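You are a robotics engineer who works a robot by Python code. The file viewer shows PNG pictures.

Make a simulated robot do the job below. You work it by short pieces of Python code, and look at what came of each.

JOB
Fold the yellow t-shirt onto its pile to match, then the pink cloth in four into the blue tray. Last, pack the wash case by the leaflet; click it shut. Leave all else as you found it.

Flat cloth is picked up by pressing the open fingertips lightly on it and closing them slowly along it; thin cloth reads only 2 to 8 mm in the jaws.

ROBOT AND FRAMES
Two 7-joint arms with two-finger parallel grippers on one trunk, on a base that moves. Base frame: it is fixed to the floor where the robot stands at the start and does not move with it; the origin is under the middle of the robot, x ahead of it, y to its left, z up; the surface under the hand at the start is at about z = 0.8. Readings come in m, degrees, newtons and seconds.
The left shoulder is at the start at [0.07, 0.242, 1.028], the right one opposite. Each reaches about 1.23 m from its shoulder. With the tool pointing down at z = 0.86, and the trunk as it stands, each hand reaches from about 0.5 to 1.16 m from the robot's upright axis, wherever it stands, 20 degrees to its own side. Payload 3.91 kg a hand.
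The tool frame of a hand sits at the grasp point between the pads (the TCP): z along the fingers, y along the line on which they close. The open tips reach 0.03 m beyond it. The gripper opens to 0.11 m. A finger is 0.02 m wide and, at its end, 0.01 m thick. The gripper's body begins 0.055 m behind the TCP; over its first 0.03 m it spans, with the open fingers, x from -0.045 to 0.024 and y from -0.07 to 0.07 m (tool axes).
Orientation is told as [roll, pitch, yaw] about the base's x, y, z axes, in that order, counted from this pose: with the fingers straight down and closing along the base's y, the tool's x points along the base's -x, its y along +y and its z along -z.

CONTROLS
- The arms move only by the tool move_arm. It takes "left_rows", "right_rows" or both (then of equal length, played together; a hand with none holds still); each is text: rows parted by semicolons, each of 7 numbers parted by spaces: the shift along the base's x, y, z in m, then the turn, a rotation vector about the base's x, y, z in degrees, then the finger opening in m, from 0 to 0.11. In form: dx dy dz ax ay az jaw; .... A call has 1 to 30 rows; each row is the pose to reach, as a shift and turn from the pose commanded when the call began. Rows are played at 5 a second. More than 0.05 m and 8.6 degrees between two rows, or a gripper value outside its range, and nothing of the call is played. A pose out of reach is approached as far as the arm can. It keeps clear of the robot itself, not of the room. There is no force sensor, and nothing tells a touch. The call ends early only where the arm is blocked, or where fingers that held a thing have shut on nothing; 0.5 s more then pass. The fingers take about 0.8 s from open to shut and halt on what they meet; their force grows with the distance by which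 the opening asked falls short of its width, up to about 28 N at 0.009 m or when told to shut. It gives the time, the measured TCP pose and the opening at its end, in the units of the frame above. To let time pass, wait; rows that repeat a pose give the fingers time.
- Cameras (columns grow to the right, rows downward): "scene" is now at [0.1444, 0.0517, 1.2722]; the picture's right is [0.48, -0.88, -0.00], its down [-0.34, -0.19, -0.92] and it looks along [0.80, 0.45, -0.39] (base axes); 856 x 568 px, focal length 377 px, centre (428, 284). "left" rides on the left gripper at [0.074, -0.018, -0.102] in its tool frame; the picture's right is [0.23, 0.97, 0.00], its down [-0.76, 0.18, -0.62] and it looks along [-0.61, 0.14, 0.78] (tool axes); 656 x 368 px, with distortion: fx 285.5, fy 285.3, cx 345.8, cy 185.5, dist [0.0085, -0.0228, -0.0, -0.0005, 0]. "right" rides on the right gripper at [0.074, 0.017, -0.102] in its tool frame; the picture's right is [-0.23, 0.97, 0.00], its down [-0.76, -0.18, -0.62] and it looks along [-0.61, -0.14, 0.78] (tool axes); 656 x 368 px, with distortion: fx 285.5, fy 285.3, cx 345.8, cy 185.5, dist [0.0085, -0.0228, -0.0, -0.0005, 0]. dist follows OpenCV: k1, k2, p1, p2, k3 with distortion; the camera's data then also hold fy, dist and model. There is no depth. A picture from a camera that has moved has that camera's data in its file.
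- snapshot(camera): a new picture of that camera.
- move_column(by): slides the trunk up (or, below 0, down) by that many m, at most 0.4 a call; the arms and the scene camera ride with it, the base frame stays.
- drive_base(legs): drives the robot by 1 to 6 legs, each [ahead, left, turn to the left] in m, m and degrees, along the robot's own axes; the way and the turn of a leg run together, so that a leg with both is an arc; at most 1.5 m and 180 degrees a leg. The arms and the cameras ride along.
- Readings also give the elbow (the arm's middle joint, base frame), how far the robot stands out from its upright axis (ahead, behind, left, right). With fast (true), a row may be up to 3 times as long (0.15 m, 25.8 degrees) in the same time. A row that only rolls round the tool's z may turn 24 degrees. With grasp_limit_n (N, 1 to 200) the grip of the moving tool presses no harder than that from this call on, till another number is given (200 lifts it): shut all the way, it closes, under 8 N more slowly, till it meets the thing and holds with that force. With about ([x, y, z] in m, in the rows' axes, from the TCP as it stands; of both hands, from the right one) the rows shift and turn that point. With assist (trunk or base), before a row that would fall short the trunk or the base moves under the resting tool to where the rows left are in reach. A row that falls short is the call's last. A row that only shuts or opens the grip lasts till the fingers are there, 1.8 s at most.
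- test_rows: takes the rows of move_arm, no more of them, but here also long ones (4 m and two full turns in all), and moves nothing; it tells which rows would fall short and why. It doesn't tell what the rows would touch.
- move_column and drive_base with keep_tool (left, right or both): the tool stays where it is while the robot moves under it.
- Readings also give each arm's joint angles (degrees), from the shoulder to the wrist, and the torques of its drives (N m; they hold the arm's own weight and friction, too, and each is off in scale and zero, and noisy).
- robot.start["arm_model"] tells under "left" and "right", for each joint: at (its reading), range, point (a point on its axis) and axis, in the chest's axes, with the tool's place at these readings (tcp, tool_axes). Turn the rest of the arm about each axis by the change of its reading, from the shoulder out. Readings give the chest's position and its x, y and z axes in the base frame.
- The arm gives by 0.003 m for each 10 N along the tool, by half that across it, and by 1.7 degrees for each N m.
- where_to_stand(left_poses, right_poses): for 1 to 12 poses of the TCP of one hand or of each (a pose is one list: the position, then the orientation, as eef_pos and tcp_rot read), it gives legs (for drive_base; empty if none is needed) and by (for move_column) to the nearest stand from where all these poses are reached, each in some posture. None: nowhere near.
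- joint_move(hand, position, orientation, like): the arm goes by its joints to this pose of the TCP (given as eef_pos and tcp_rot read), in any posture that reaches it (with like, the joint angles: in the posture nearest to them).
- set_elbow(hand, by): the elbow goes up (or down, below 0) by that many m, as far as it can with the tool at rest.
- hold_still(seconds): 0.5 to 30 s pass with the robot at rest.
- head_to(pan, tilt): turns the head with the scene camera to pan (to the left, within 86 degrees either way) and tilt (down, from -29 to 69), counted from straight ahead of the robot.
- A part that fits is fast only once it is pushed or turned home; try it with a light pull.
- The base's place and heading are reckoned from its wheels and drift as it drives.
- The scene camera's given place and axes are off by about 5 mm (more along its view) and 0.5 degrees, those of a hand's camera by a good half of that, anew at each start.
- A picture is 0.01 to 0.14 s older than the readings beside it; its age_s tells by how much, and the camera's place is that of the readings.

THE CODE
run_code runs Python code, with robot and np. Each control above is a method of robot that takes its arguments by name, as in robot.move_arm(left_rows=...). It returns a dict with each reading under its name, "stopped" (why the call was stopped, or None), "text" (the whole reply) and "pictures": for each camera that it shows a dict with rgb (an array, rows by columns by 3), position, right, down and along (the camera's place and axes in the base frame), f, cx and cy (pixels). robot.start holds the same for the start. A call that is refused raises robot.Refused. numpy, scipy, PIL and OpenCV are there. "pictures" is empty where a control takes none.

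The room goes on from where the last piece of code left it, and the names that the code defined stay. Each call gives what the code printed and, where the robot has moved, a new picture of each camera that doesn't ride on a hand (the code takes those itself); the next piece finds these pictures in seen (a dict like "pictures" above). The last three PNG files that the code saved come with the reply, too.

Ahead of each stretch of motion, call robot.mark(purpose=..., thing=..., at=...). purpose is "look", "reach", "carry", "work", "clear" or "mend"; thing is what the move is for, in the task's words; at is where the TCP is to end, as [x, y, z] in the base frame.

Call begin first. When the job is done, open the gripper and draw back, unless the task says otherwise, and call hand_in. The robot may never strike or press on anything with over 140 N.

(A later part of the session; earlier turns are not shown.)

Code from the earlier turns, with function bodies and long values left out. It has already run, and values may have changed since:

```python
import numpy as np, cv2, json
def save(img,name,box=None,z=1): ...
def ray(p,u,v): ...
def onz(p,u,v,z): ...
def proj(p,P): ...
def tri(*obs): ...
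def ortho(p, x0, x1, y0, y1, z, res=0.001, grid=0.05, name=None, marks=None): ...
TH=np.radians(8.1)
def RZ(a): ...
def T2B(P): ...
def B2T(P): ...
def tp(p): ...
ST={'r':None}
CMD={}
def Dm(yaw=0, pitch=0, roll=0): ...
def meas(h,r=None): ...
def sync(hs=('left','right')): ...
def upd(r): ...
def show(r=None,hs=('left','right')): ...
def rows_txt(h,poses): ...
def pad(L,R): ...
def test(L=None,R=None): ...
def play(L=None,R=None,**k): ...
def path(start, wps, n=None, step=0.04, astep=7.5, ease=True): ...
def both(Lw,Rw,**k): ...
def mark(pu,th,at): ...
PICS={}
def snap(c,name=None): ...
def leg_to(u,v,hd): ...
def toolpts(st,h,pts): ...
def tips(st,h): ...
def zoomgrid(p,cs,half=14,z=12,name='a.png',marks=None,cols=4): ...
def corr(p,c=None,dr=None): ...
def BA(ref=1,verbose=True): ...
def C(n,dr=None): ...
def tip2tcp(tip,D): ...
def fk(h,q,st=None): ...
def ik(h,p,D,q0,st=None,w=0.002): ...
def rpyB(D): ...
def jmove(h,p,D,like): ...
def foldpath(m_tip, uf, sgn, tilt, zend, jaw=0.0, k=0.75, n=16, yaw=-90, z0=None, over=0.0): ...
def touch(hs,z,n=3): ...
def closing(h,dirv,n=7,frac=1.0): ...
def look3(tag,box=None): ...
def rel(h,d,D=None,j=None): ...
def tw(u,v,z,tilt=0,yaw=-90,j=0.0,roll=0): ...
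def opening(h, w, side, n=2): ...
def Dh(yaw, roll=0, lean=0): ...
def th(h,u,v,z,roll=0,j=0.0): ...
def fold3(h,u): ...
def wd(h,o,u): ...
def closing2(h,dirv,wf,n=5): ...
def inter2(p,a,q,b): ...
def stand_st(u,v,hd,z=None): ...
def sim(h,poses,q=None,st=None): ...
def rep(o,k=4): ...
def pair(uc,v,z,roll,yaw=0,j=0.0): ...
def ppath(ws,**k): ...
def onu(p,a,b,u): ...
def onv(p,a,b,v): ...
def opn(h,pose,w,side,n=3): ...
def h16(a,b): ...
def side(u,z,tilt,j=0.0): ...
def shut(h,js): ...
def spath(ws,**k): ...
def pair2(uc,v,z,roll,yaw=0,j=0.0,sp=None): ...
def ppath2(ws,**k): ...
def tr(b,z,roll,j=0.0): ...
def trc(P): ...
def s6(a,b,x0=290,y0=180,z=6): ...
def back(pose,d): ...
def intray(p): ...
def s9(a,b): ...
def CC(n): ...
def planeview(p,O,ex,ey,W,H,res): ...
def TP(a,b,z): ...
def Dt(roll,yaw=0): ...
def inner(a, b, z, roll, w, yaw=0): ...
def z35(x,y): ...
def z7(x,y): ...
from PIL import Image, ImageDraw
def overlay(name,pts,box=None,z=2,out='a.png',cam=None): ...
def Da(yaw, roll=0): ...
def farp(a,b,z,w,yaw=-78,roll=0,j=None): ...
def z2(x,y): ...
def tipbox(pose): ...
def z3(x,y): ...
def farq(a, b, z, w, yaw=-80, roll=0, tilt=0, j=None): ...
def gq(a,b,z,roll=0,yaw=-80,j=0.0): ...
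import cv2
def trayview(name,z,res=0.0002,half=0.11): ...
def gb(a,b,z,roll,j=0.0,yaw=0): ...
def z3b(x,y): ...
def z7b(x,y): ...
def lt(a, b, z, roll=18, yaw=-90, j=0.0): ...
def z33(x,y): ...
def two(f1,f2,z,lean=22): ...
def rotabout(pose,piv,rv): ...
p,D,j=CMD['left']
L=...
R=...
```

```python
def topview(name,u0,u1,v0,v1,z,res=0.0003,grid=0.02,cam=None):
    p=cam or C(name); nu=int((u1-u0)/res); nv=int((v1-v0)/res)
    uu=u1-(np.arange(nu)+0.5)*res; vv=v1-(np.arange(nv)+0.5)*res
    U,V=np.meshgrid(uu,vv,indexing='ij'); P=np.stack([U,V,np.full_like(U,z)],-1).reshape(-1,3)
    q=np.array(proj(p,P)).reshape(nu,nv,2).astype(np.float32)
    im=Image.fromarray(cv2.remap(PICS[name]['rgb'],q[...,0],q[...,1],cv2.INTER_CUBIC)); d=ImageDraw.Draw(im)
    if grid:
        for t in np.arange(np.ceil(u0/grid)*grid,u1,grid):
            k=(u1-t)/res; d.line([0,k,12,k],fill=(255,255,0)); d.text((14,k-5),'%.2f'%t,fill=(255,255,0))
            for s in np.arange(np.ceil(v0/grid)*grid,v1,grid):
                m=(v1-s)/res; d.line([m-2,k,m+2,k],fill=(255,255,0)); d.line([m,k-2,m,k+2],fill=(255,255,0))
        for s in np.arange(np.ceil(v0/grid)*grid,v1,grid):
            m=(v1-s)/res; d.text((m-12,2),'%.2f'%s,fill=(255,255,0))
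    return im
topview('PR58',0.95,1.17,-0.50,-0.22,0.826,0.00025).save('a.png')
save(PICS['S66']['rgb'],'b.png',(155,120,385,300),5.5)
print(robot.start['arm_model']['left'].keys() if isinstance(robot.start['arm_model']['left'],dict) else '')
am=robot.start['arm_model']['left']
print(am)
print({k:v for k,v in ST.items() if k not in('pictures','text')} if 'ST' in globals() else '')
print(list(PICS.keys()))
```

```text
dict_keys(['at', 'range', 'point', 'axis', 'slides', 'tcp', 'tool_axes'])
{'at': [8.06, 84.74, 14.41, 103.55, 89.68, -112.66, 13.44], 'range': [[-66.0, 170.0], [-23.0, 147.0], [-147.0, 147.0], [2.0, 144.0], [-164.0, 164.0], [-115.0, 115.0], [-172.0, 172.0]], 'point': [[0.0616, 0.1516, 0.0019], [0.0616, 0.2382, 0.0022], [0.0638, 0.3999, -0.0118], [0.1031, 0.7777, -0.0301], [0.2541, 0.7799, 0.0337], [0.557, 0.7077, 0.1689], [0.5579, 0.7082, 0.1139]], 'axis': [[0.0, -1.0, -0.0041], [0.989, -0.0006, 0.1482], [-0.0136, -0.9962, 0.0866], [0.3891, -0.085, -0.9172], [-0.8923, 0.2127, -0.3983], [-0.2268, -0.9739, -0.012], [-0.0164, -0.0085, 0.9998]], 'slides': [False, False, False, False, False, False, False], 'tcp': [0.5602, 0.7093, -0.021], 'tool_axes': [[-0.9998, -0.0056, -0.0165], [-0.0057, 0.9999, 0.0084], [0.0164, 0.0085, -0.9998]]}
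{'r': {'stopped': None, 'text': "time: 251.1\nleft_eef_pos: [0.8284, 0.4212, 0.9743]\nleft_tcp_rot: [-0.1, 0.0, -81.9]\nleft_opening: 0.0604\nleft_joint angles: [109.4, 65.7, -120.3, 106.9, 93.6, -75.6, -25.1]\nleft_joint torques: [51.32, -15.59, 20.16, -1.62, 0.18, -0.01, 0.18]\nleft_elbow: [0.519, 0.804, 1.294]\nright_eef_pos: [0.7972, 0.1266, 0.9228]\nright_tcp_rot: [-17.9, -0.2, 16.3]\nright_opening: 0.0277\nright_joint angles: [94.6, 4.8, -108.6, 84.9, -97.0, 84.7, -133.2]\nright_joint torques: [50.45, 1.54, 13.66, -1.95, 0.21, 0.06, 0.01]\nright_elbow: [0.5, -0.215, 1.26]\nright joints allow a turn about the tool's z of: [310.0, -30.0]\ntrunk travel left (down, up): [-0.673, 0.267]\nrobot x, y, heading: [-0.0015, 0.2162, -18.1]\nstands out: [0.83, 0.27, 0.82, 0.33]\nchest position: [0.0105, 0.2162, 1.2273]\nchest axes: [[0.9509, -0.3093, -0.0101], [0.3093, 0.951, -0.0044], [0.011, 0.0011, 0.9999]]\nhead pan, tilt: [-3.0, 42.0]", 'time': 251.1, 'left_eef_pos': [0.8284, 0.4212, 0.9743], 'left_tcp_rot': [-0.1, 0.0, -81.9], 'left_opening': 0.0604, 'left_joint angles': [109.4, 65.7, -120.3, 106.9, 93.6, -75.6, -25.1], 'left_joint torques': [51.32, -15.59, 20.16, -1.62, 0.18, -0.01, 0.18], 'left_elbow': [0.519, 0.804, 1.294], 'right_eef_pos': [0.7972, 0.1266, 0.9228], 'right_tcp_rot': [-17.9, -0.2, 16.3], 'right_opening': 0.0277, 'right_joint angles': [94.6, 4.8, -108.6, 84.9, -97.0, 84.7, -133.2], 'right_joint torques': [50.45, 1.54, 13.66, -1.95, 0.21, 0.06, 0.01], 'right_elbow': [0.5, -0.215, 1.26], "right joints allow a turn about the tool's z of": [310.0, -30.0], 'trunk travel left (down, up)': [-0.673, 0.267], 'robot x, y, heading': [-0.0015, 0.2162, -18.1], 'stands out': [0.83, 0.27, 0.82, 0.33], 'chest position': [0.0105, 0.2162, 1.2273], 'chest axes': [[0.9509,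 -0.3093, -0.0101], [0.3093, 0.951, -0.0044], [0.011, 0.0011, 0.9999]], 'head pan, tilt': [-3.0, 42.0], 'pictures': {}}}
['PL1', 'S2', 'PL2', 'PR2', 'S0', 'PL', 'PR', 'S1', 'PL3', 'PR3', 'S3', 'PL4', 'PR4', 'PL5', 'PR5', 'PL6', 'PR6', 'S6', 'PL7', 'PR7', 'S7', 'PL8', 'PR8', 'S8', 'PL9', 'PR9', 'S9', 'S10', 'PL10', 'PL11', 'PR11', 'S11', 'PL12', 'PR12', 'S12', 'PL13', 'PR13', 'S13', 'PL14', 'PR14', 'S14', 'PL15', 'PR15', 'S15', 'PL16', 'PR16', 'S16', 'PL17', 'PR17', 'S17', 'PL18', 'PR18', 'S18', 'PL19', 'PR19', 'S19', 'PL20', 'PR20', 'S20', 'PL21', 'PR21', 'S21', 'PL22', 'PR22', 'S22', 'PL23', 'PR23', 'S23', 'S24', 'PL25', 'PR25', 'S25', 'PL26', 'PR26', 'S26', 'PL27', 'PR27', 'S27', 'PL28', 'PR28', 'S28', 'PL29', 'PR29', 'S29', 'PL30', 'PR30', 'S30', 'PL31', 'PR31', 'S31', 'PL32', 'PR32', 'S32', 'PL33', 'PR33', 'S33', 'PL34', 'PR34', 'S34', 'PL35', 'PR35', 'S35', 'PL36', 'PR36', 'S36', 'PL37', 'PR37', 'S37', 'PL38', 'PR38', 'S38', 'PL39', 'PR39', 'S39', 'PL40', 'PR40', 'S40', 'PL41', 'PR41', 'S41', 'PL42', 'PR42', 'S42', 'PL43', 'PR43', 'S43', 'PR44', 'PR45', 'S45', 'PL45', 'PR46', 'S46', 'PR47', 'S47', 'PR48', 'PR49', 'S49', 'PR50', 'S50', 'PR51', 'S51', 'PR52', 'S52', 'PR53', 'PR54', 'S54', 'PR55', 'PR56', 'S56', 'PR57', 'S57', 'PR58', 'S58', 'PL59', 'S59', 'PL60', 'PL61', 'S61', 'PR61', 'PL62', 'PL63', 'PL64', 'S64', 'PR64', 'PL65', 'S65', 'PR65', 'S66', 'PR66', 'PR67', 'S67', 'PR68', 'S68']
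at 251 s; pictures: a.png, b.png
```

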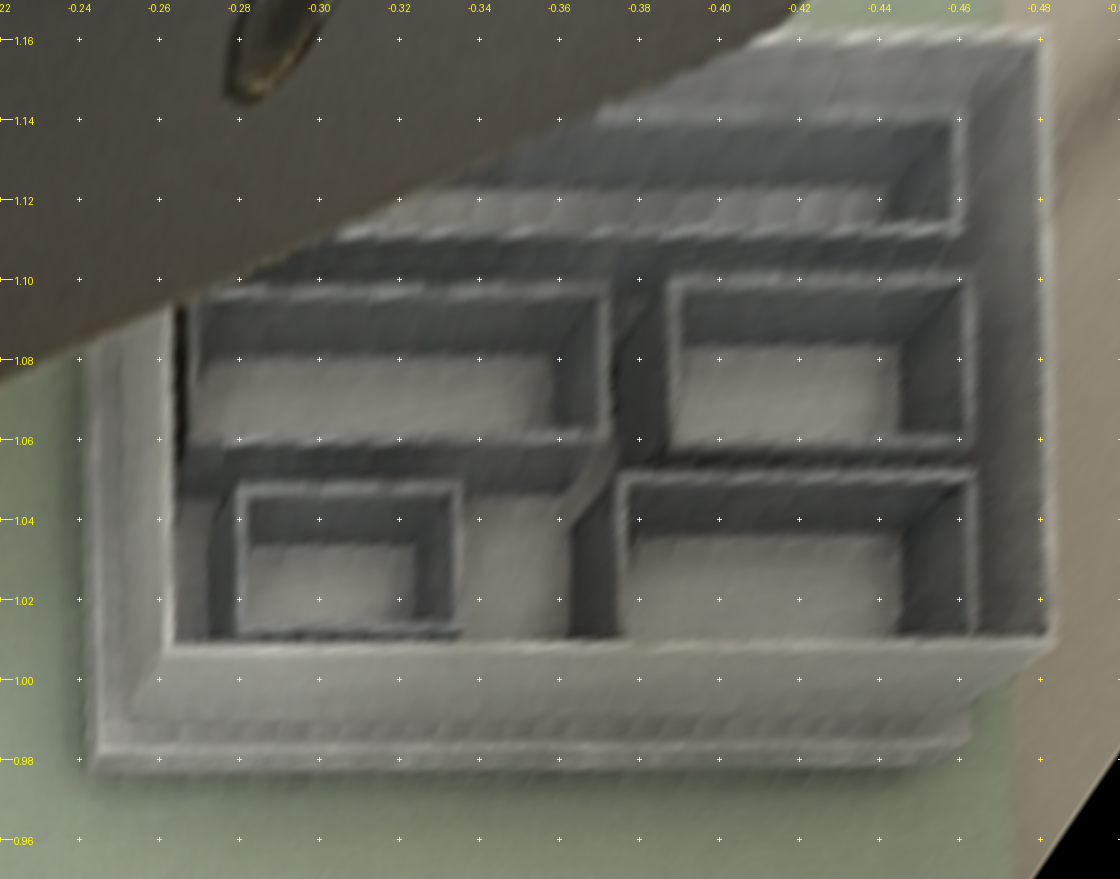

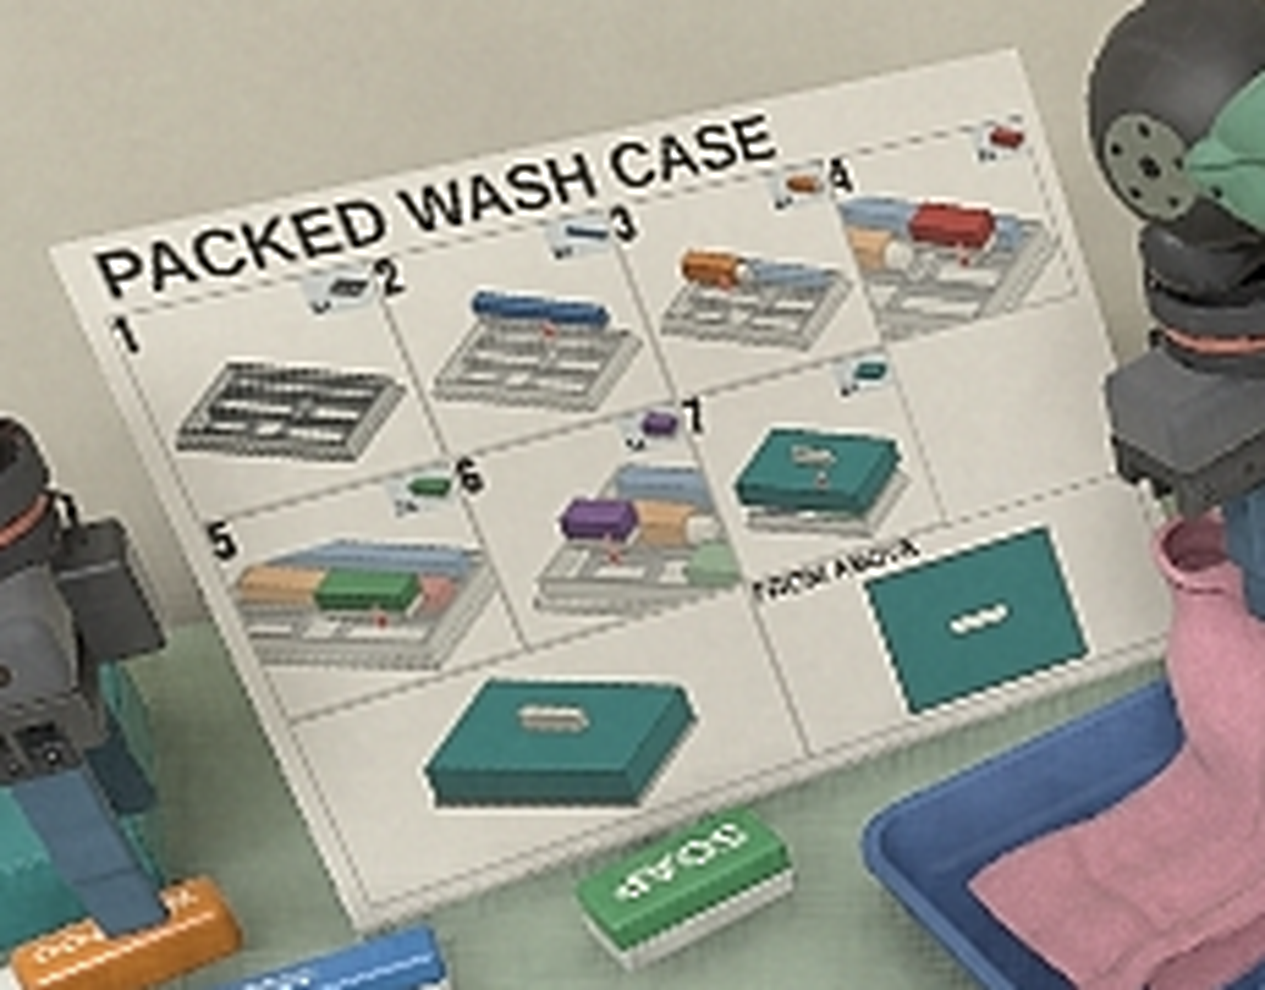

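```python
st=stand_st(0.22,0.09,-18); print({k:v for k,v in st['r'].items() if 'chest' in k or 'robot' in k} if 'r' in st else st.keys())
o=sim('left',[CMD['left']]); print(o)
def drive_sim(h,u,v,hd,pose,n=10,z=None):
    b=ST['r']['robot x, y, heading']; b0=B2T(np.array([b[0],b[1],0])); h0=b[2]-TH
    q=np.array(ST['r'][h+'_joint angles'],float)
    for t in np.linspace(0,1,n+1)[1:]:
        s=stand_st(b0[0]+t*(u-b0[0]),b0[1]+t*(v-b0[1]),h0+t*(hd-h0),z)
        o=sim(h,[pose],q,s); q=o[-1][0]
    return q,s,o[-1]
print(drive_sim('left',0.22,0.09,-18,CMD['left'])[2])
```

```text
dict_keys(['stopped', 'text', 'time', 'left_eef_pos', 'left_tcp_rot', 'left_opening', 'left_joint angles', 'left_joint torques', 'left_elbow', 'right_eef_pos', 'right_tcp_rot', 'right_opening', 'right_joint angles', 'right_joint torques', 'right_elbow', "right joints allow a turn about the tool's z of", 'trunk travel left (down, up)', 'robot x, y, heading', 'stands out', 'chest position', 'chest axes', 'head pan, tilt', 'pictures'])
[(array([ 109.1834124 ,   65.49447832, -120.29746027,  106.48946228,
         93.98000777,  -75.55952673,  -25.46463732]), np.float64(9.592550150684254e-06), array([0.63244384, 0.72111663, 1.29290287]))]
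(array([ 112.04337114,   76.76855575, -121.56879369,  129.36086716,
         87.33522357,  -79.04556699,  -20.59658183]), np.float64(2.5861841602228292e-05), array([0.66699782, 0.74543151, 1.26747895]))
at 251 s; pictures: none, as the robot has not moved
```

```python
def Pz(u,v,z,yaw,j=0.05): return (np.array([u,v,z],float),Dm(yaw),j)
def seq_left():
    H=0.96; out=[]
    for pick,yp,place,mid in [((0.934,0.33),-90,(1.11,-0.355),-90),((1.005,0.36),102,(1.068,-0.315),10),((0.93,0.125),-78,(1.02,-0.405),-90),((1.09,0.635),0,(1.02,-0.295),-60),((1.13,0.455),-90,(1.06,-0.35),-90)]:
        out+=[Pz(0.88,0.1,H,mid),Pz(*pick,H,yp),Pz(*pick,0.85,yp),Pz(*pick,H,yp),Pz(0.88,0.1,H,mid),Pz(0.9,-0.2,H,-90),Pz(*place,H,-90),Pz(*place,0.85,-90),Pz(*place,H,-90),Pz(0.9,-0.2,H,-90)]
    return out[1:]
def lin(start,wps):
    out=[];cur=start
    for w in wps: out+=path(cur,[w],ease=False); cur=w
    return out
LS=lin(CMD['left'],seq_left())
Rh=Pz(0.62,-0.04,0.95,-45)
RS=lin(Rh,[Pz(0.62,-0.04,0.85,-45),Rh,Pz(0.85,-0.15,0.96,-70),Pz(1.068,-0.41,0.95,-90),Pz(1.068,-0.41,0.85,-90)])
for stand in [(0.22,0.09,-18),(0.23,0.05,-14),(0.22,0.11,-22),(0.24,0.108,-26)]:
    q,s,o=drive_sim('left',*stand,CMD['left'])
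    O_=sim('left',LS,q,s); Q=np.array([x[0] for x in O_]); E=np.array([x[2] for x in O_])
    print(stand,'L min',Q.min(0).round(),'max',Q.max(0).round(),'err',round(max(x[1] for x in O_),4),'elb',E.min(0).round(2),E.max(0).round(2))
    q0=sim('right',path(CMD['right'],[Pz(0.70,-0.02,0.97,-20)]))[-1][0]
    q,s,o=drive_sim('right',*stand,CMD['right'])
    O_=sim('right',lin(CMD['right'],[Rh])+RS,q,s); Q=np.array([x[0] for x in O_]); E=np.array([x[2] for x in O_])
    print('   R min',Q.min(0).round(),'max',Q.max(0).round(),'err',round(max(x[1] for x in O_),4),'elb',E.min(0).round(2),E.max(0).round(2))
```

```text
(0.22, 0.09, -18) L min [  85.   -6. -127.   40.   81.  -80.  -54.] max [ 112.   84. -105.  126.  103.  -66.  158.] err 0.0002 elb [0.61 0.05 1.17] [0.9  0.78 1.32]
   R min [  84.   13. -111.   69. -111.   75.  -96.] max [  96.   36. -100.  140.  -87.   88.  -41.] err 0.0001 elb [ 0.56 -0.58  1.16] [ 0.69 -0.41  1.27]
(0.23, 0.05, -14) L min [  86.   -6. -126.   46.   82.  -79.  -57.] max [ 111.   81. -105.  125.  102.  -66.  154.] err 0.0002 elb [0.6  0.05 1.18] [0.9  0.75 1.32]
   R min [  84.   13. -111.   76. -112.   75.  -91.] max [  95.   40. -100.  142.  -88.   89.  -34.] err 0.0001 elb [ 0.59 -0.62  1.16] [ 0.74 -0.42  1.27]
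(0.22, 0.11, -22) L min [  86.   -3. -127.   41.   80.  -82.  -52.] max [ 112.   90. -105.  128.  103.  -66.  159.] err 0.0002 elb [0.61 0.05 1.17] [0.92 0.8  1.32]
   R min [  84.   11. -111.   64. -110.   76.  -99.] max [ 96.  32. -99. 139. -87.  88. -45.] err 0.0001 elb [ 0.54 -0.56  1.16] [ 0.67 -0.41  1.27]
(0.24, 0.108, -26) L min [  87.    4. -129.   52.   77.  -86.  -51.] max [ 113.   99. -104.  132.  102.  -67.  160.] err 0.0001 elb [0.61 0.06 1.19] [0.95 0.8  1.31]
   R min [  84.    7. -110.   64. -111.   76.  -99.] max [ 95.  29. -98. 139. -87.  88. -45.] err 0.0001 elb [ 0.54 -0.56  1.16] [ 0.67 -0.41  1.27]
at 251 s; pictures: none, as the robot has not moved
```

```python
leg=leg_to(0.22,0.10,-20); print(leg)
mark('reach','toothbrush and wash case: step nearer',CMD['left'][0])
r=upd(robot.drive_base(legs=[leg],keep_tool='both')); sync(); show()
print(ST['r']['stopped'])
look3('70')
```

```text
[0.2206, -0.0302, 6.2]
t 256.0 stopped None base [0.2011, 0.1284, -11.7] chest [0.2119, 0.1319, 1.2268]
left p [0.8777 0.3013 0.9748] err mm [0. 0. 0.] rpy [ -0.1  -0.1 -89.8] dang 0.0 jaw 0.0604
   q [111.9, 78.9, -121.1, 130.4, 86.5, -79.8, -19.2] tq [33.91, -20.21, 19.21, 0.51, 0.24, -0.22, 0.0] elbow [0.669 0.751 1.26 ]
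right p [0.8053 0.0135 0.9238] err mm [0. 0. 0.] rpy [-17.7   0.    8.4] dang 0.0 jaw 0.0277
   q [96.2, 10.2, -109.1, 112.9, -96.8, 88.0, -105.3] tq [42.71, 0.35, 14.52, 1.52, 0.03, 0.17, 0.05] elbow [ 0.684 -0.393  1.273]
None
at 256 s; pictures: scene, a.png
```

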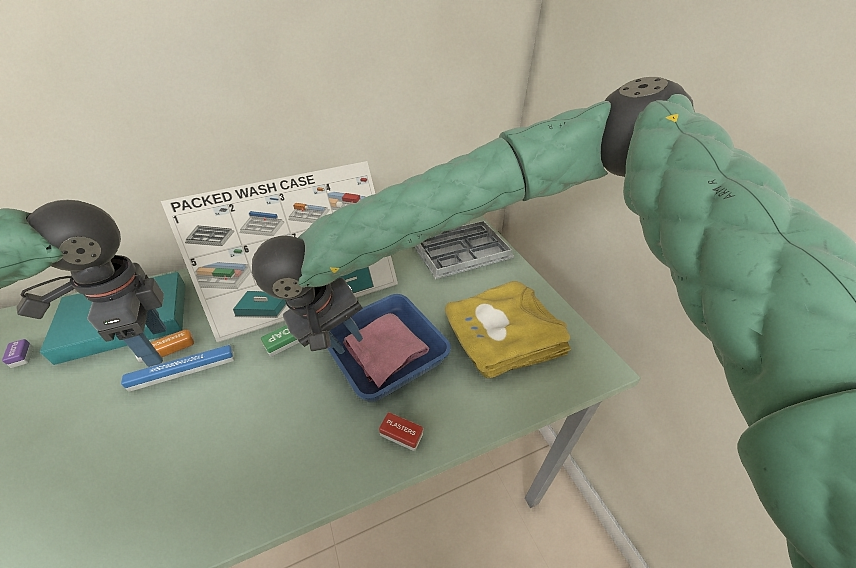

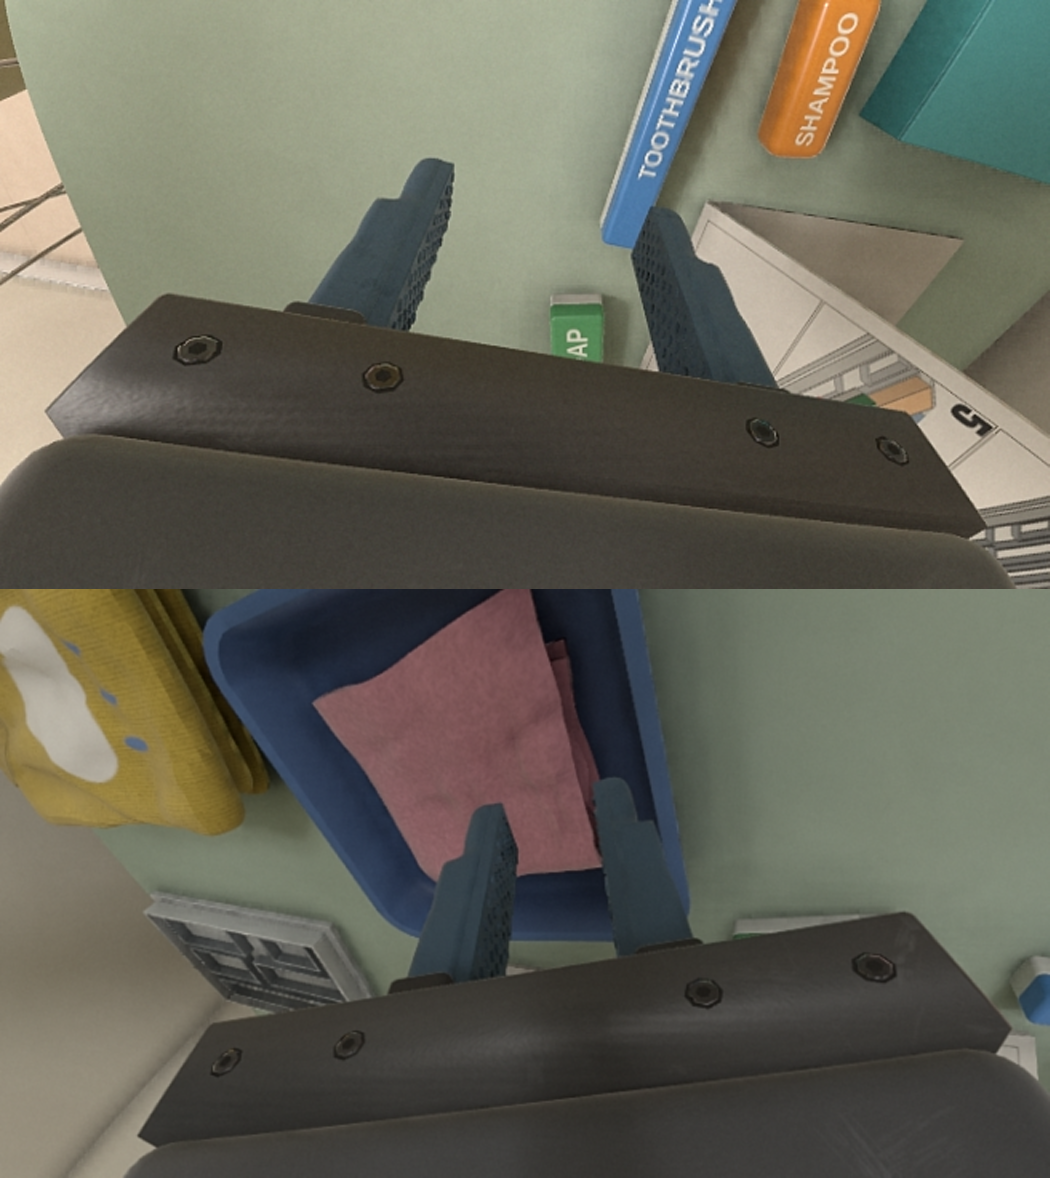

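```python
save(PICS['S70']['rgb'],'a.png',(100,315,250,400),8)
save(PICS['PL70']['rgb'],'b.png',(330,0,600,240),4.5)
save(PICS['PR46']['rgb'],'c.png',(0,10,190,170),6)
```

```text
at 256 s; pictures: a.png, b.png, c.png
```

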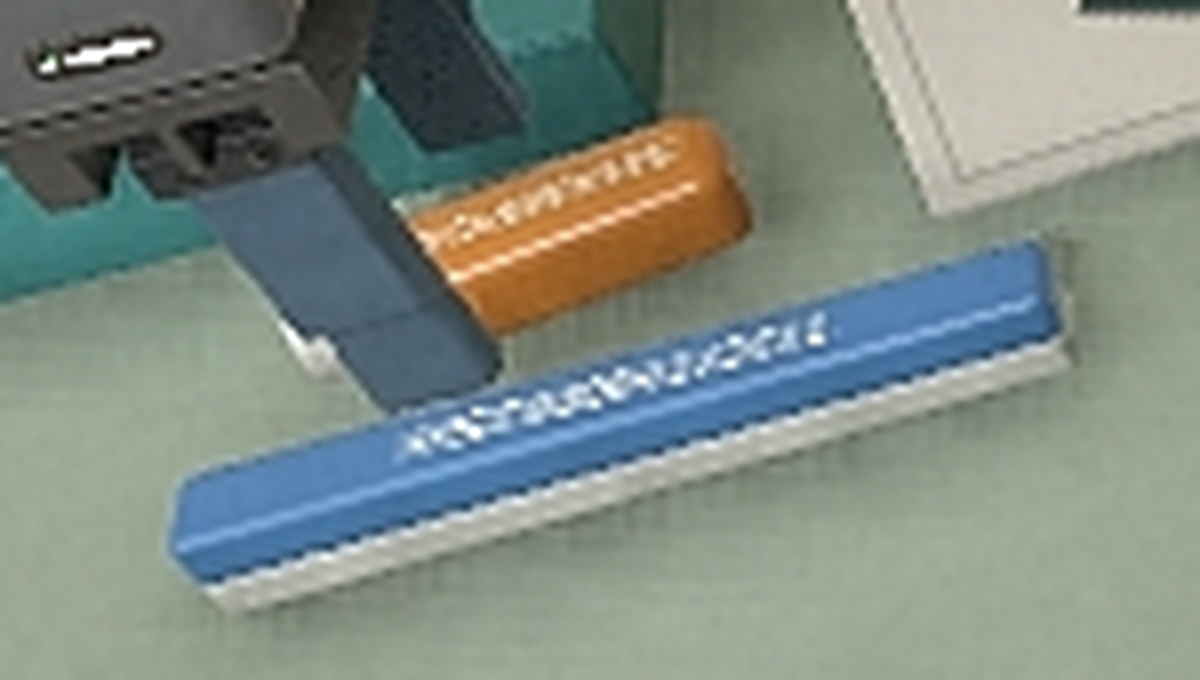

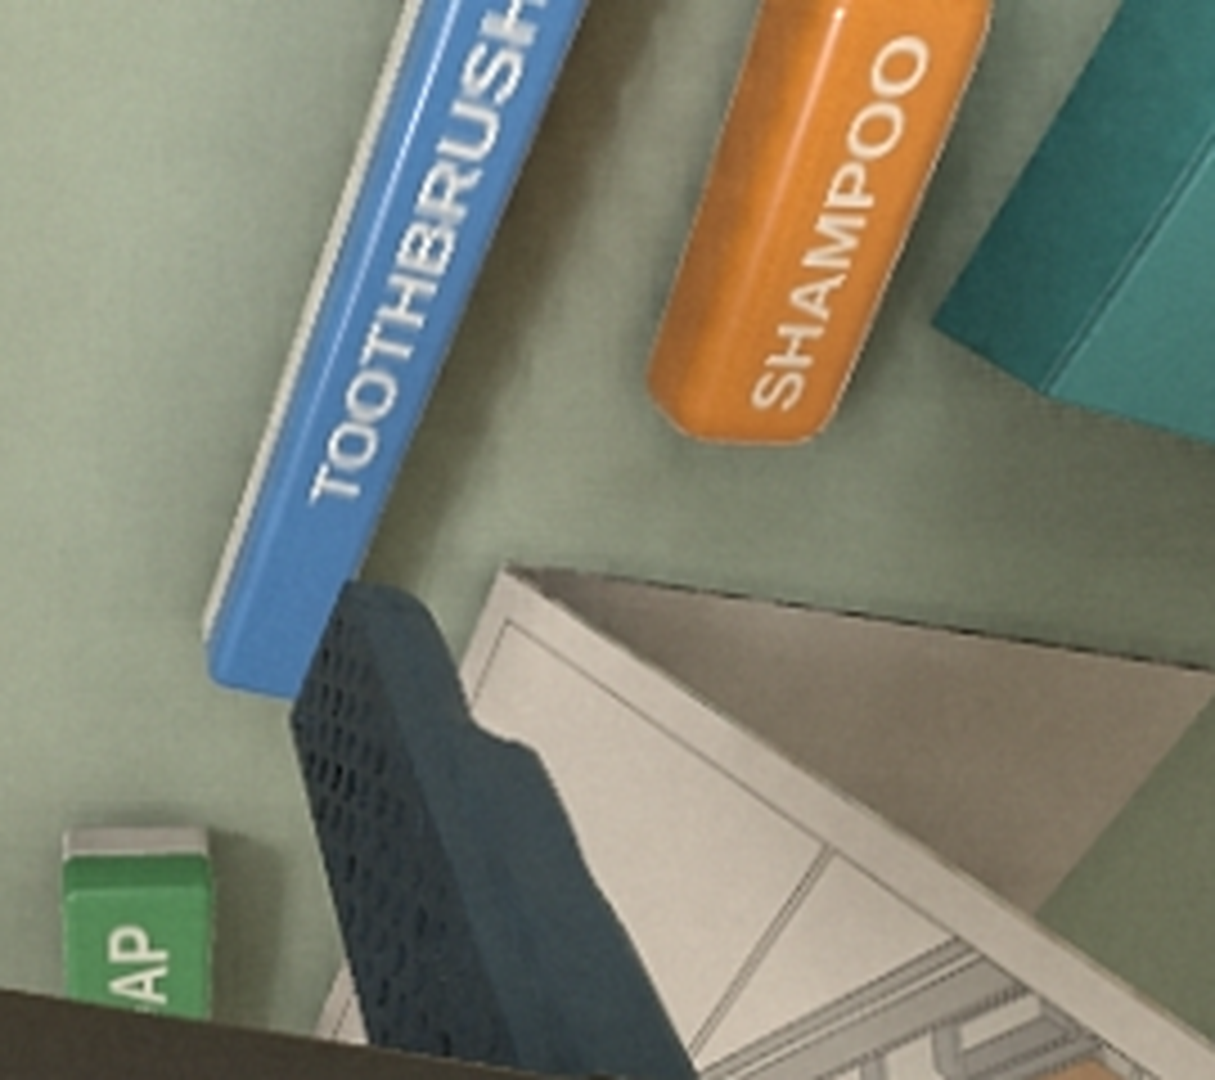

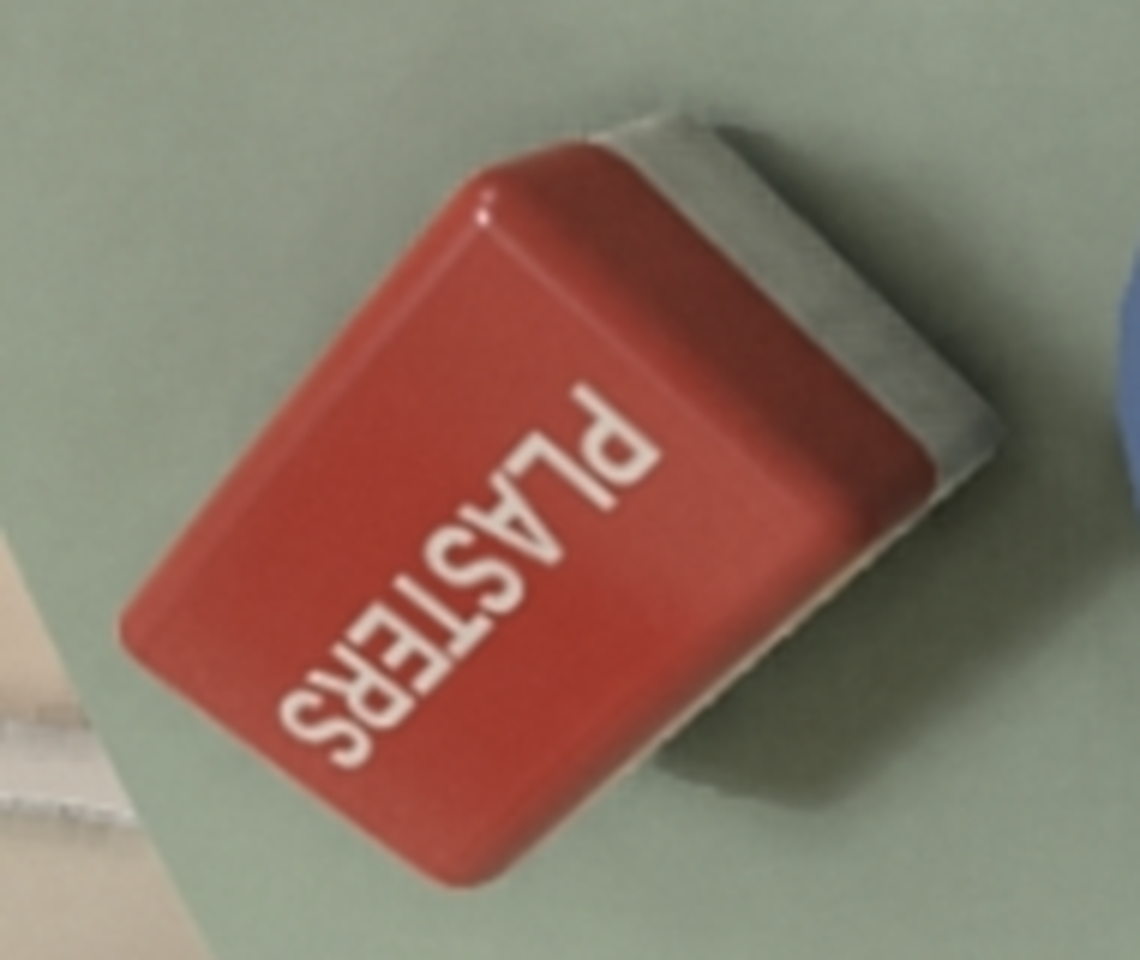

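```python
from scipy.optimize import least_squares
def zz(box,z): return lambda x,y:(box[0]+(x+0.5)/z-0.5,box[1]+(y+0.5)/z-0.5)
ZT=0.801
def bframe(b):
    c,s=np.cos(np.radians(b['yaw'])),np.sin(np.radians(b['yaw']))
    # long axis ex along +v turned by yaw, ey along +u turned by yaw
    return np.array([b['u'],b['v'],b.get('z0',ZT)]),np.array([-s,c,0]),np.array([c,s,0]),np.array([0,0,1.0])
def bedge(b,e,r):
    O_,ex,ey,ez=bframe(b); sx,sy,sz=e   # one of them is 0: the edge's direction ; sz: 1 top, -1 bottom
    P=O_+ex*sx*(b['L']/2-r)+ey*sy*(b['W']/2-r)+ez*((b['H']/2)+sz*(b['H']/2-r))
    d=ex if sx==0 else ey if sy==0 else ez
    return P,d,ex*sx+ey*sy+ez*sz
def bres(b,obs):
    out=[]
    for cam,px,e,r in obs:
        o=np.array(cam['position'],float) ; d=ray(cam,*px)
        if isinstance(d,tuple): o,d=d
        P,ed,nrm=bedge(b,e,r); n=np.cross(d,ed); n/=np.linalg.norm(n)
        if n@nrm<0: n=-n
        dist=(o-P)@n-r; t=abs((P-o)@d)
        out.append(dist/t*cam['f']*cam.get('wt',1.0))
    return np.array(out)
def bfit(b0,obs,free,prior=None):
    def f(x):
        b=dict(b0,**dict(zip(free,x))); r=list(bres(b,obs))
        for k,(m,s) in (prior or {}).items(): r.append((b[k]-m)/s)
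        return np.array(r)
    s=least_squares(f,[b0[k] for k in free],x_scale=[1 if k=='yaw' else 0.002 for k in free])
    b=dict(b0,**dict(zip(free,s.x))); cov=np.linalg.pinv(s.jac.T@s.jac)
    print({k:round(float(v),4) for k,v in b.items()},'\n sd',dict(zip(free,np.sqrt(np.diag(cov)).round(4).tolist())),'\n res',s.fun.round(1)); return b
def bwire(b):
    O_,ex,ey,ez=bframe(b); cs={(i,j,k):O_+ex*i*b['L']/2+ey*j*b['W']/2+ez*k*b['H'] for i in(-1,1) for j in(-1,1) for k in(0,1)}
    return [(cs[a],cs[c]) for a in cs for c in cs if a<c and sum(x!=y for x,y in zip(a,c))==1]
def wire(name,segs,box=None,z=2,out='a.png',cam=None,col=(255,0,0)):
    p=cam or C(name); im=Image.fromarray(PICS[name]['rgb'])
    if box is None: box=(0,0,im.width,im.height)
    im=im.crop(box); im=im.resize((int(im.width*z),int(im.height*z)),Image.BICUBIC); d=ImageDraw.Draw(im)
    for sg in segs:
        A,B=sg[0],sg[1]; c=sg[2] if len(sg)>2 else col
        P=A[None]+(B-A)[None]*np.linspace(0,1,12)[:,None]; q=np.array(proj(p,P)).reshape(-1,2)
        if not np.all(np.isfinite(q)) or np.abs(q).max()>3000: continue
        d.line([((x+0.5-box[0])*z,(y+0.5-box[1])*z) for x,y in q],fill=c,width=1)
    im.save(out)
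print(ray(C('S70'),100,100), C('S70').keys())
s=zz((100,315),8); l=zz((330,0),4.5); cS=dict(C('S70'),wt=0.5); cL=C('PL70')
obs=[(cS,s(240,612),(0,-1,-1),0.001),(cS,s(1065,368),(0,-1,-1),0.001),(cS,s(200,474),(0,1,1),0.003),(cS,s(1020,238),(0,1,1),0.003),(cS,s(173,515),(1,0,1),0.003),(cS,s(1049,268),(-1,0,1),0.003),
(cL,l(408,0),(0,-1,-1),0.001),(cL,l(205,620),(0,-1,-1),0.001),(cL,l(588,0),(0,1,1),0.003),(cL,l(350,580),(0,1,1),0.003),(cL,l(255,694),(-1,0,1),0.003)]
TB=bfit(dict(u=0.934,v=0.33,yaw=0,L=0.185,W=0.025,H=0.028),obs,['u','v','yaw','L','W','H'])
wire('S70',bwire(TB),(100,315,250,400),8,'a.png'); wire('PL70',bwire(TB),(330,0,600,240),4,'b.png')
```

```text
[[ 0.93333988  0.27313084 -0.23297257]] dict_keys(['position', 'right', 'down', 'along', 'f', 'cx', 'cy', 'age_s', 'rgb', 'cam', 'st'])
Traceback (most recent call last):
  File "code120", line 49, in <module>
    TB=bfit(dict(u=0.934,v=0.33,yaw=0,L=0.185,W=0.025,H=0.028),obs,['u','v','yaw','L','W','H'])
  File "code120", line 29, in bfit
    s=least_squares(f,[b0[k] for k in free],x_scale=[1 if k=='yaw' else 0.002 for k in free])
  File "code120", line 26, in f
    b=dict(b0,**dict(zip(free,x))); r=list(bres(b,obs))
                                           ~~~~^^^^^^^
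  File "code120", line 21, in bres
    dist=(o-P)@n-r; t=abs((P-o)@d)
         ~~~~~^~
ValueError: matmul: Input operand 1 has a mismatch in its core dimension 0, with gufunc signature (n?,k),(k,m?)->(n?,m?) (size 1 is different from 3)
at 256 s; pictures: none, as the robot has not moved
```

```python
def bres(b,obs):
    out=[]
    for cam,px,e,r in obs:
        o=np.array(cam['position'],float) ; d=np.array(ray(cam,*px)).ravel(); d=d/np.linalg.norm(d)
        P,ed,nrm=bedge(b,e,r); n=np.cross(d,ed); n/=np.linalg.norm(n)
        if n@nrm<0: n=-n
        dist=(o-P)@n-r; t=abs((P-o)@d)
        out.append(dist/t*cam['f']*cam.get('wt',1.0))
    return np.array(out)
print(C('S70')['position'],C('PL70')['position'])
TB=bfit(dict(u=0.934,v=0.33,yaw=0,L=0.185,W=0.025,H=0.028),obs,['u','v','yaw','L','W','H'])
wire('S70',bwire(TB),(100,315,250,400),8,'a.png'); wire('PL70',bwire(TB),(330,0,600,240),4,'b.png')
```

```text
[0.35124527 0.0485632  1.4434896 ] [0.86150966 0.37001059 1.07621911]
{'u': 0.9393, 'v': 0.3207, 'yaw': 0.3252, 'L': 0.1897, 'W': 0.0228, 'H': 0.0266} 
 sd {'u': 0.001, 'v': 0.0029, 'yaw': 0.466, 'L': 0.0078, 'W': 0.002, 'H': 0.0046} 
 res [ 0.2  0.1 -0.   0.3  0.   0.2  0.3 -0.3  0.4 -0.4 -0. ]
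at 256 s; pictures: a.png, b.png
```

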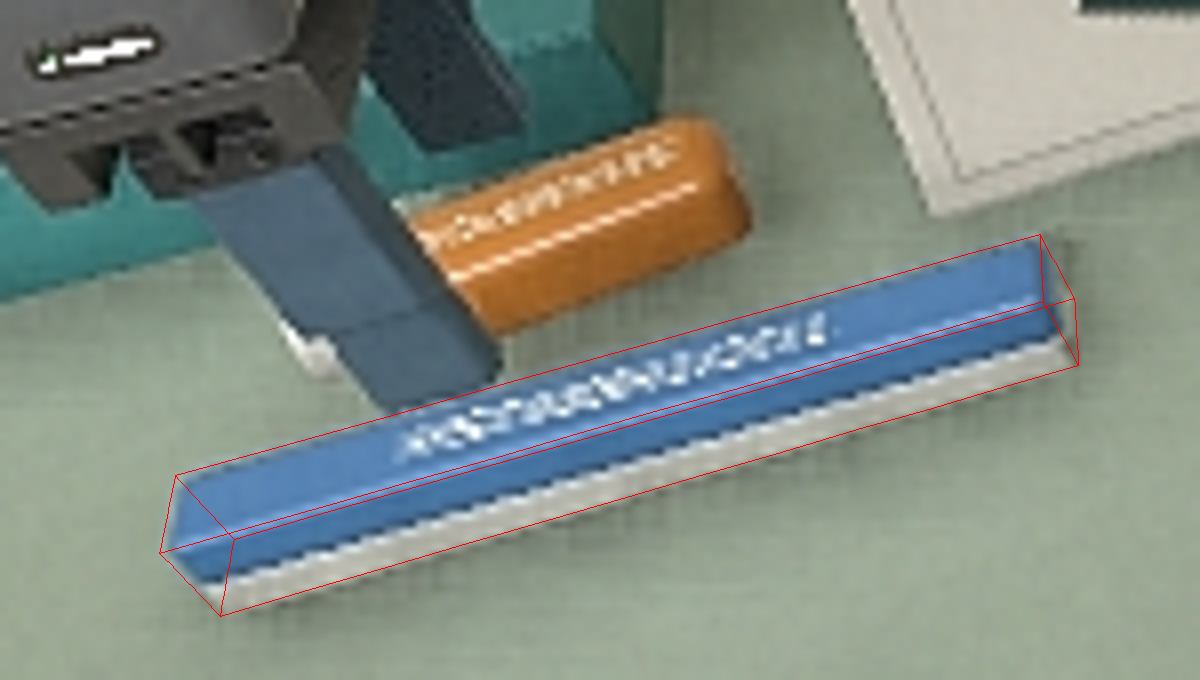

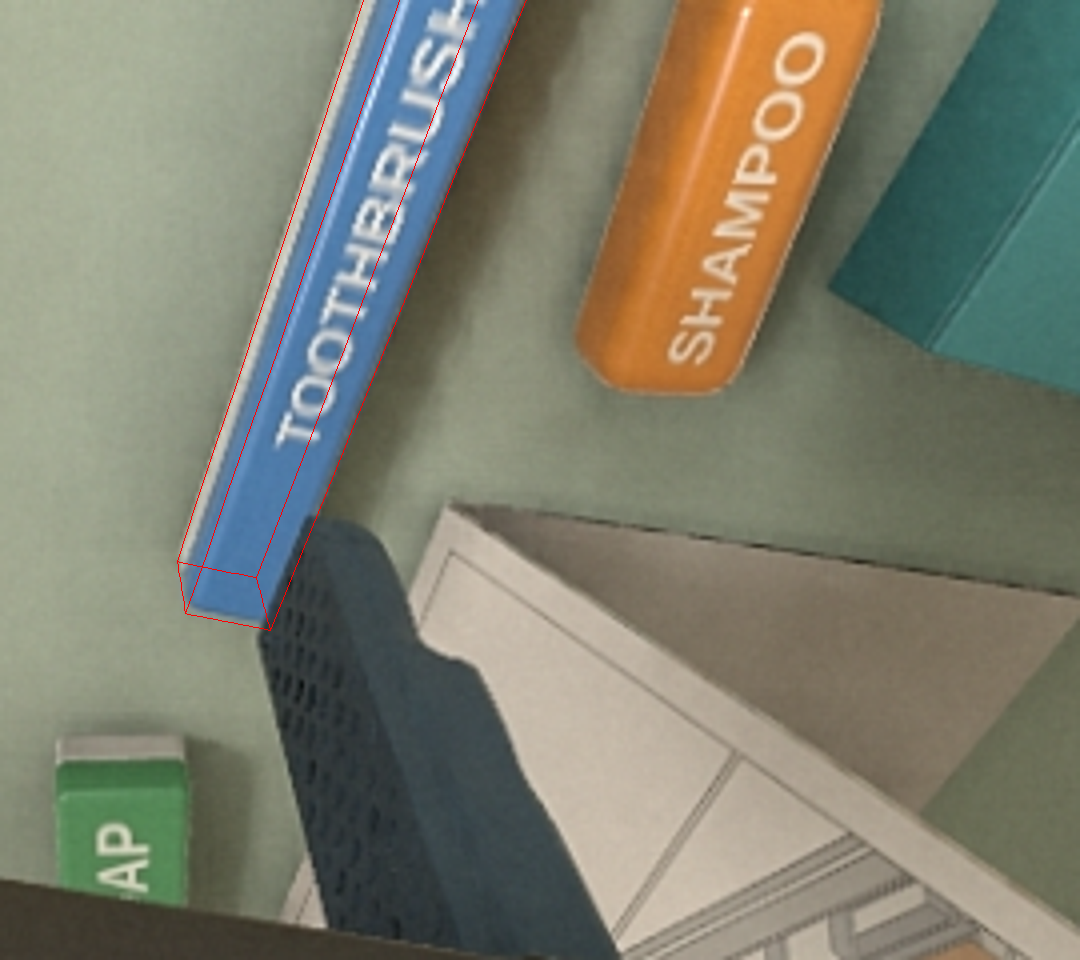

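```python
save(PICS['PR58']['rgb'],'a.png',(20,155,260,280),5.2)
save(PICS['S70']['rgb'],'b.png',(410,212,522,285),11)
save(PICS['PR56']['rgb'],'c.png',(50,180,230,280),7)
```

```text
at 256 s; pictures: a.png, b.png, c.png
```

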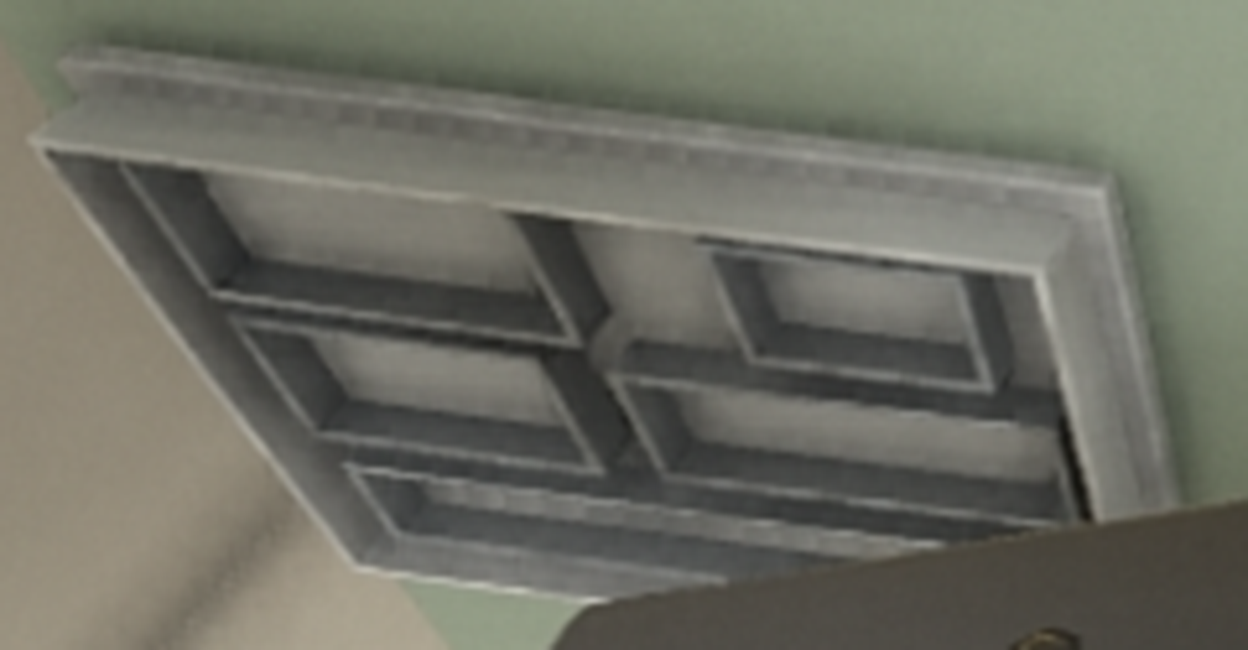

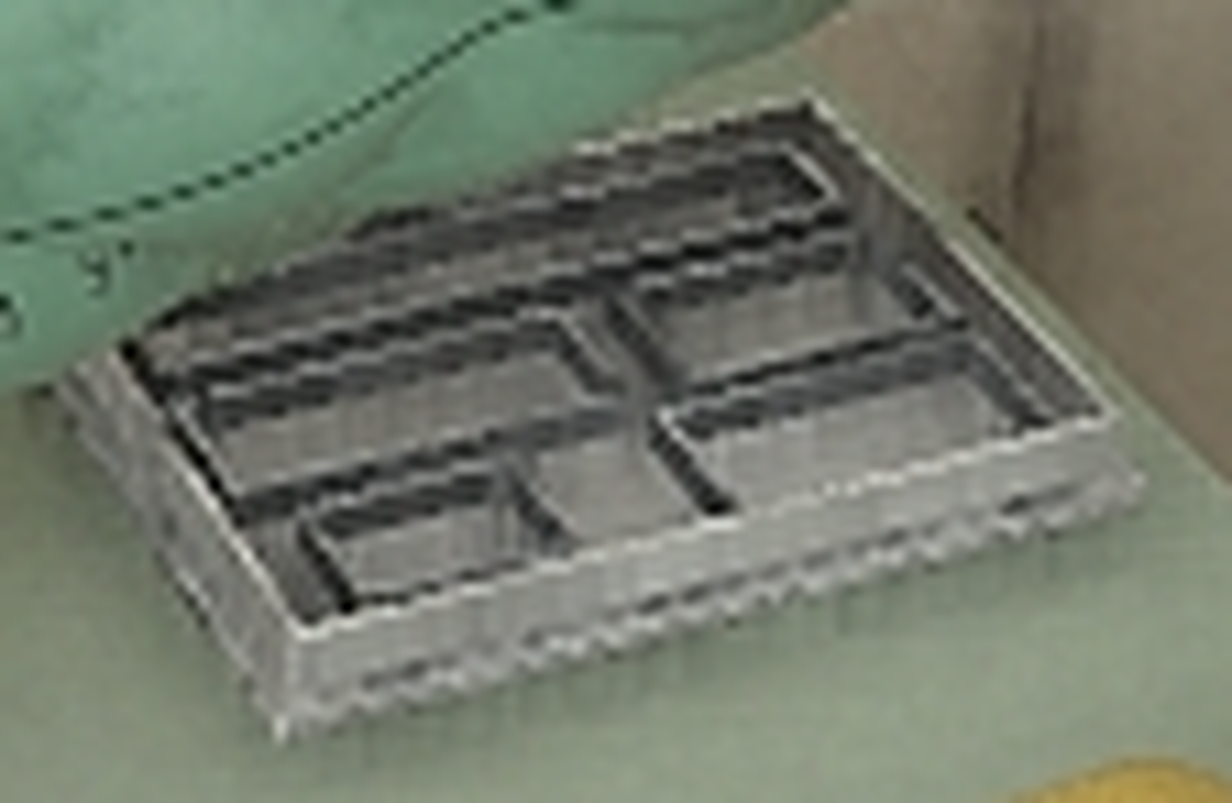

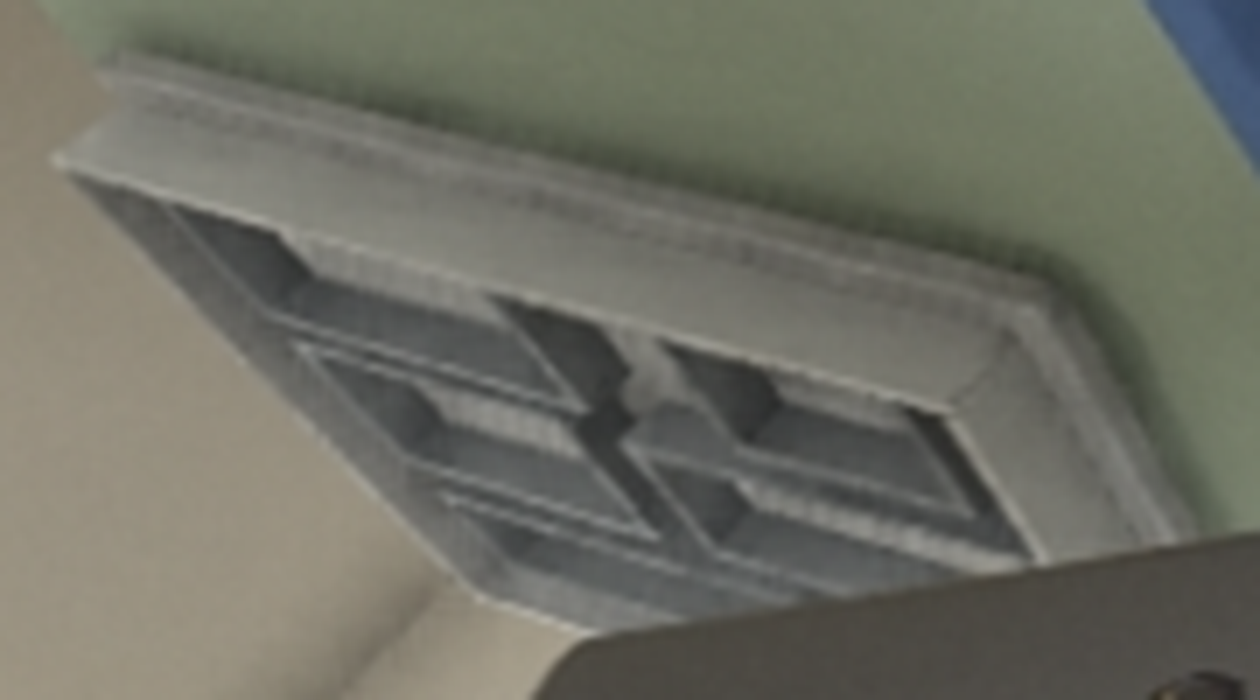

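```python
r5=zz((20,155),5.2); r7=zz((50,180),7); s11=zz((410,212),11)
def height(cam,pb,pt,z0):
    B=np.array(onz(cam,*pb,z0)).ravel(); o=np.array(cam['position']); d=np.array(ray(cam,*pt)).ravel()
    t=((B-o)[:2]@d[:2])/(d[:2]@d[:2]); T=o+t*d
    return B.round(4),round(T[2]-z0,4),round(np.linalg.norm((T-B)[:2]),4)
for nm,b,t in [('wall NL',(1075,222),(1040,272)),('wall NR',(80,97),(35,142)),('soap FR',(250,260),(218,293)),('soap FL',(612,312),(580,348)),('floss FR',(778,322),(752,360)),('sham FR',(692,441),(667,476)),('plast FR',(348,400),(320,433))]:
    print(nm,height(C('PR58'),r5(*b),r5(*t),0.805))
for nm,a,b,c in [('wall NL',(1040,272),(950,413),(303,630)),('wall NR',(35,142),(55,158),(1112,412)),('wall FR',(357,567),(478,598),(808,92)),('soap FL',(578,347),(578,408),(662,412)),('floss FL',(993,388),(972,516),(303,515)),('sham FR',(667,476),(712,552),(562,314)),('tb FR',(392,538),None,(790,148))]:
    o=[(C('PR58'),*r5(*a)),(C('S70'),*s11(*c))]
    print(nm,tri(*o), tri((C('PR58'),*r5(*a)),(C('PR56'),*r7(*b))) if b else '')
```

```text
wall NL (array([ 1.0126, -0.2635,  0.805 ]), np.float64(0.0167), np.float64(0.0008))
wall NR (array([ 1.0151, -0.4946,  0.805 ]), np.float64(0.0143), np.float64(0.0019))
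soap FR (array([ 1.0629, -0.4772,  0.805 ]), np.float64(0.0109), np.float64(0.0008))
soap FL (array([ 1.0637, -0.3855,  0.805 ]), np.float64(0.0121), np.float64(0.0))
floss FR (array([ 1.0592, -0.3432,  0.805 ]), np.float64(0.0121), np.float64(0.0006))
sham FR (array([ 1.1115, -0.3814,  0.805 ]), np.float64(0.0115), np.float64(0.0003))
plast FR (array([ 1.1145, -0.4766,  0.805 ]), np.float64(0.011), np.float64(0.0008))
wall NL (array([ 1.02229653, -0.26923904,  0.81510685]), [0.0021, 0.0021]) (array([ 1.0084895 , -0.26192511,  0.82537223]), [0.0003, 0.0003])
wall NR (array([ 1.00895083, -0.47933063,  0.82965543]), [0.0024, 0.0024]) (array([ 1.00996425, -0.48455518,  0.82471334]), [0.0007, 0.0007])
wall FR (array([ 1.16978256, -0.48545705,  0.82373765]), [0.0027, 0.0027]) (array([ 1.16209092, -0.48125581,  0.82547703]), [0.0, 0.0])
soap FL (array([ 1.06412415, -0.38533519,  0.81822076]), [0.0014, 0.0014]) (array([ 1.05760766, -0.38173243,  0.82070187]), [0.0009, 0.0009])
floss FL (array([ 1.07232542, -0.29199357,  0.80727953]), [0.0013, 0.0013]) (array([ 1.05395718, -0.28305072,  0.82053717]), [0.0001, 0.0001])
sham FR (array([ 1.11596018, -0.38350687,  0.81449795]), [0.0008, 0.0008]) (array([ 1.10512812, -0.37645849,  0.82066584]), [0.0002, 0.0002])
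tb FR (array([ 1.15332797, -0.46990203,  0.82118434]), [0.0009, 0.0009])
at 256 s; pictures: none, as the robot has not moved
```

```python
g=zz((0,10),6); cR=C('PR46')
# long axis ex: from the P end to the S end ; try
print(onz(cR,*g(480,175),0.826),onz(cR,*g(115,635),0.826),onz(cR,*g(465,895),0.826),onz(cR,*g(870,530),0.826))
save(PICS['S70']['rgb'],'b.png',(365,400,440,462),14)
```

```text
[ 6.60895582e-01 -9.60676804e-05  8.26000000e-01] [ 0.61266293 -0.04592612  0.826     ] [ 0.63600515 -0.07025716  0.826     ] [ 0.68443217 -0.02440181  0.826     ]
at 256 s; pictures: b.png
```

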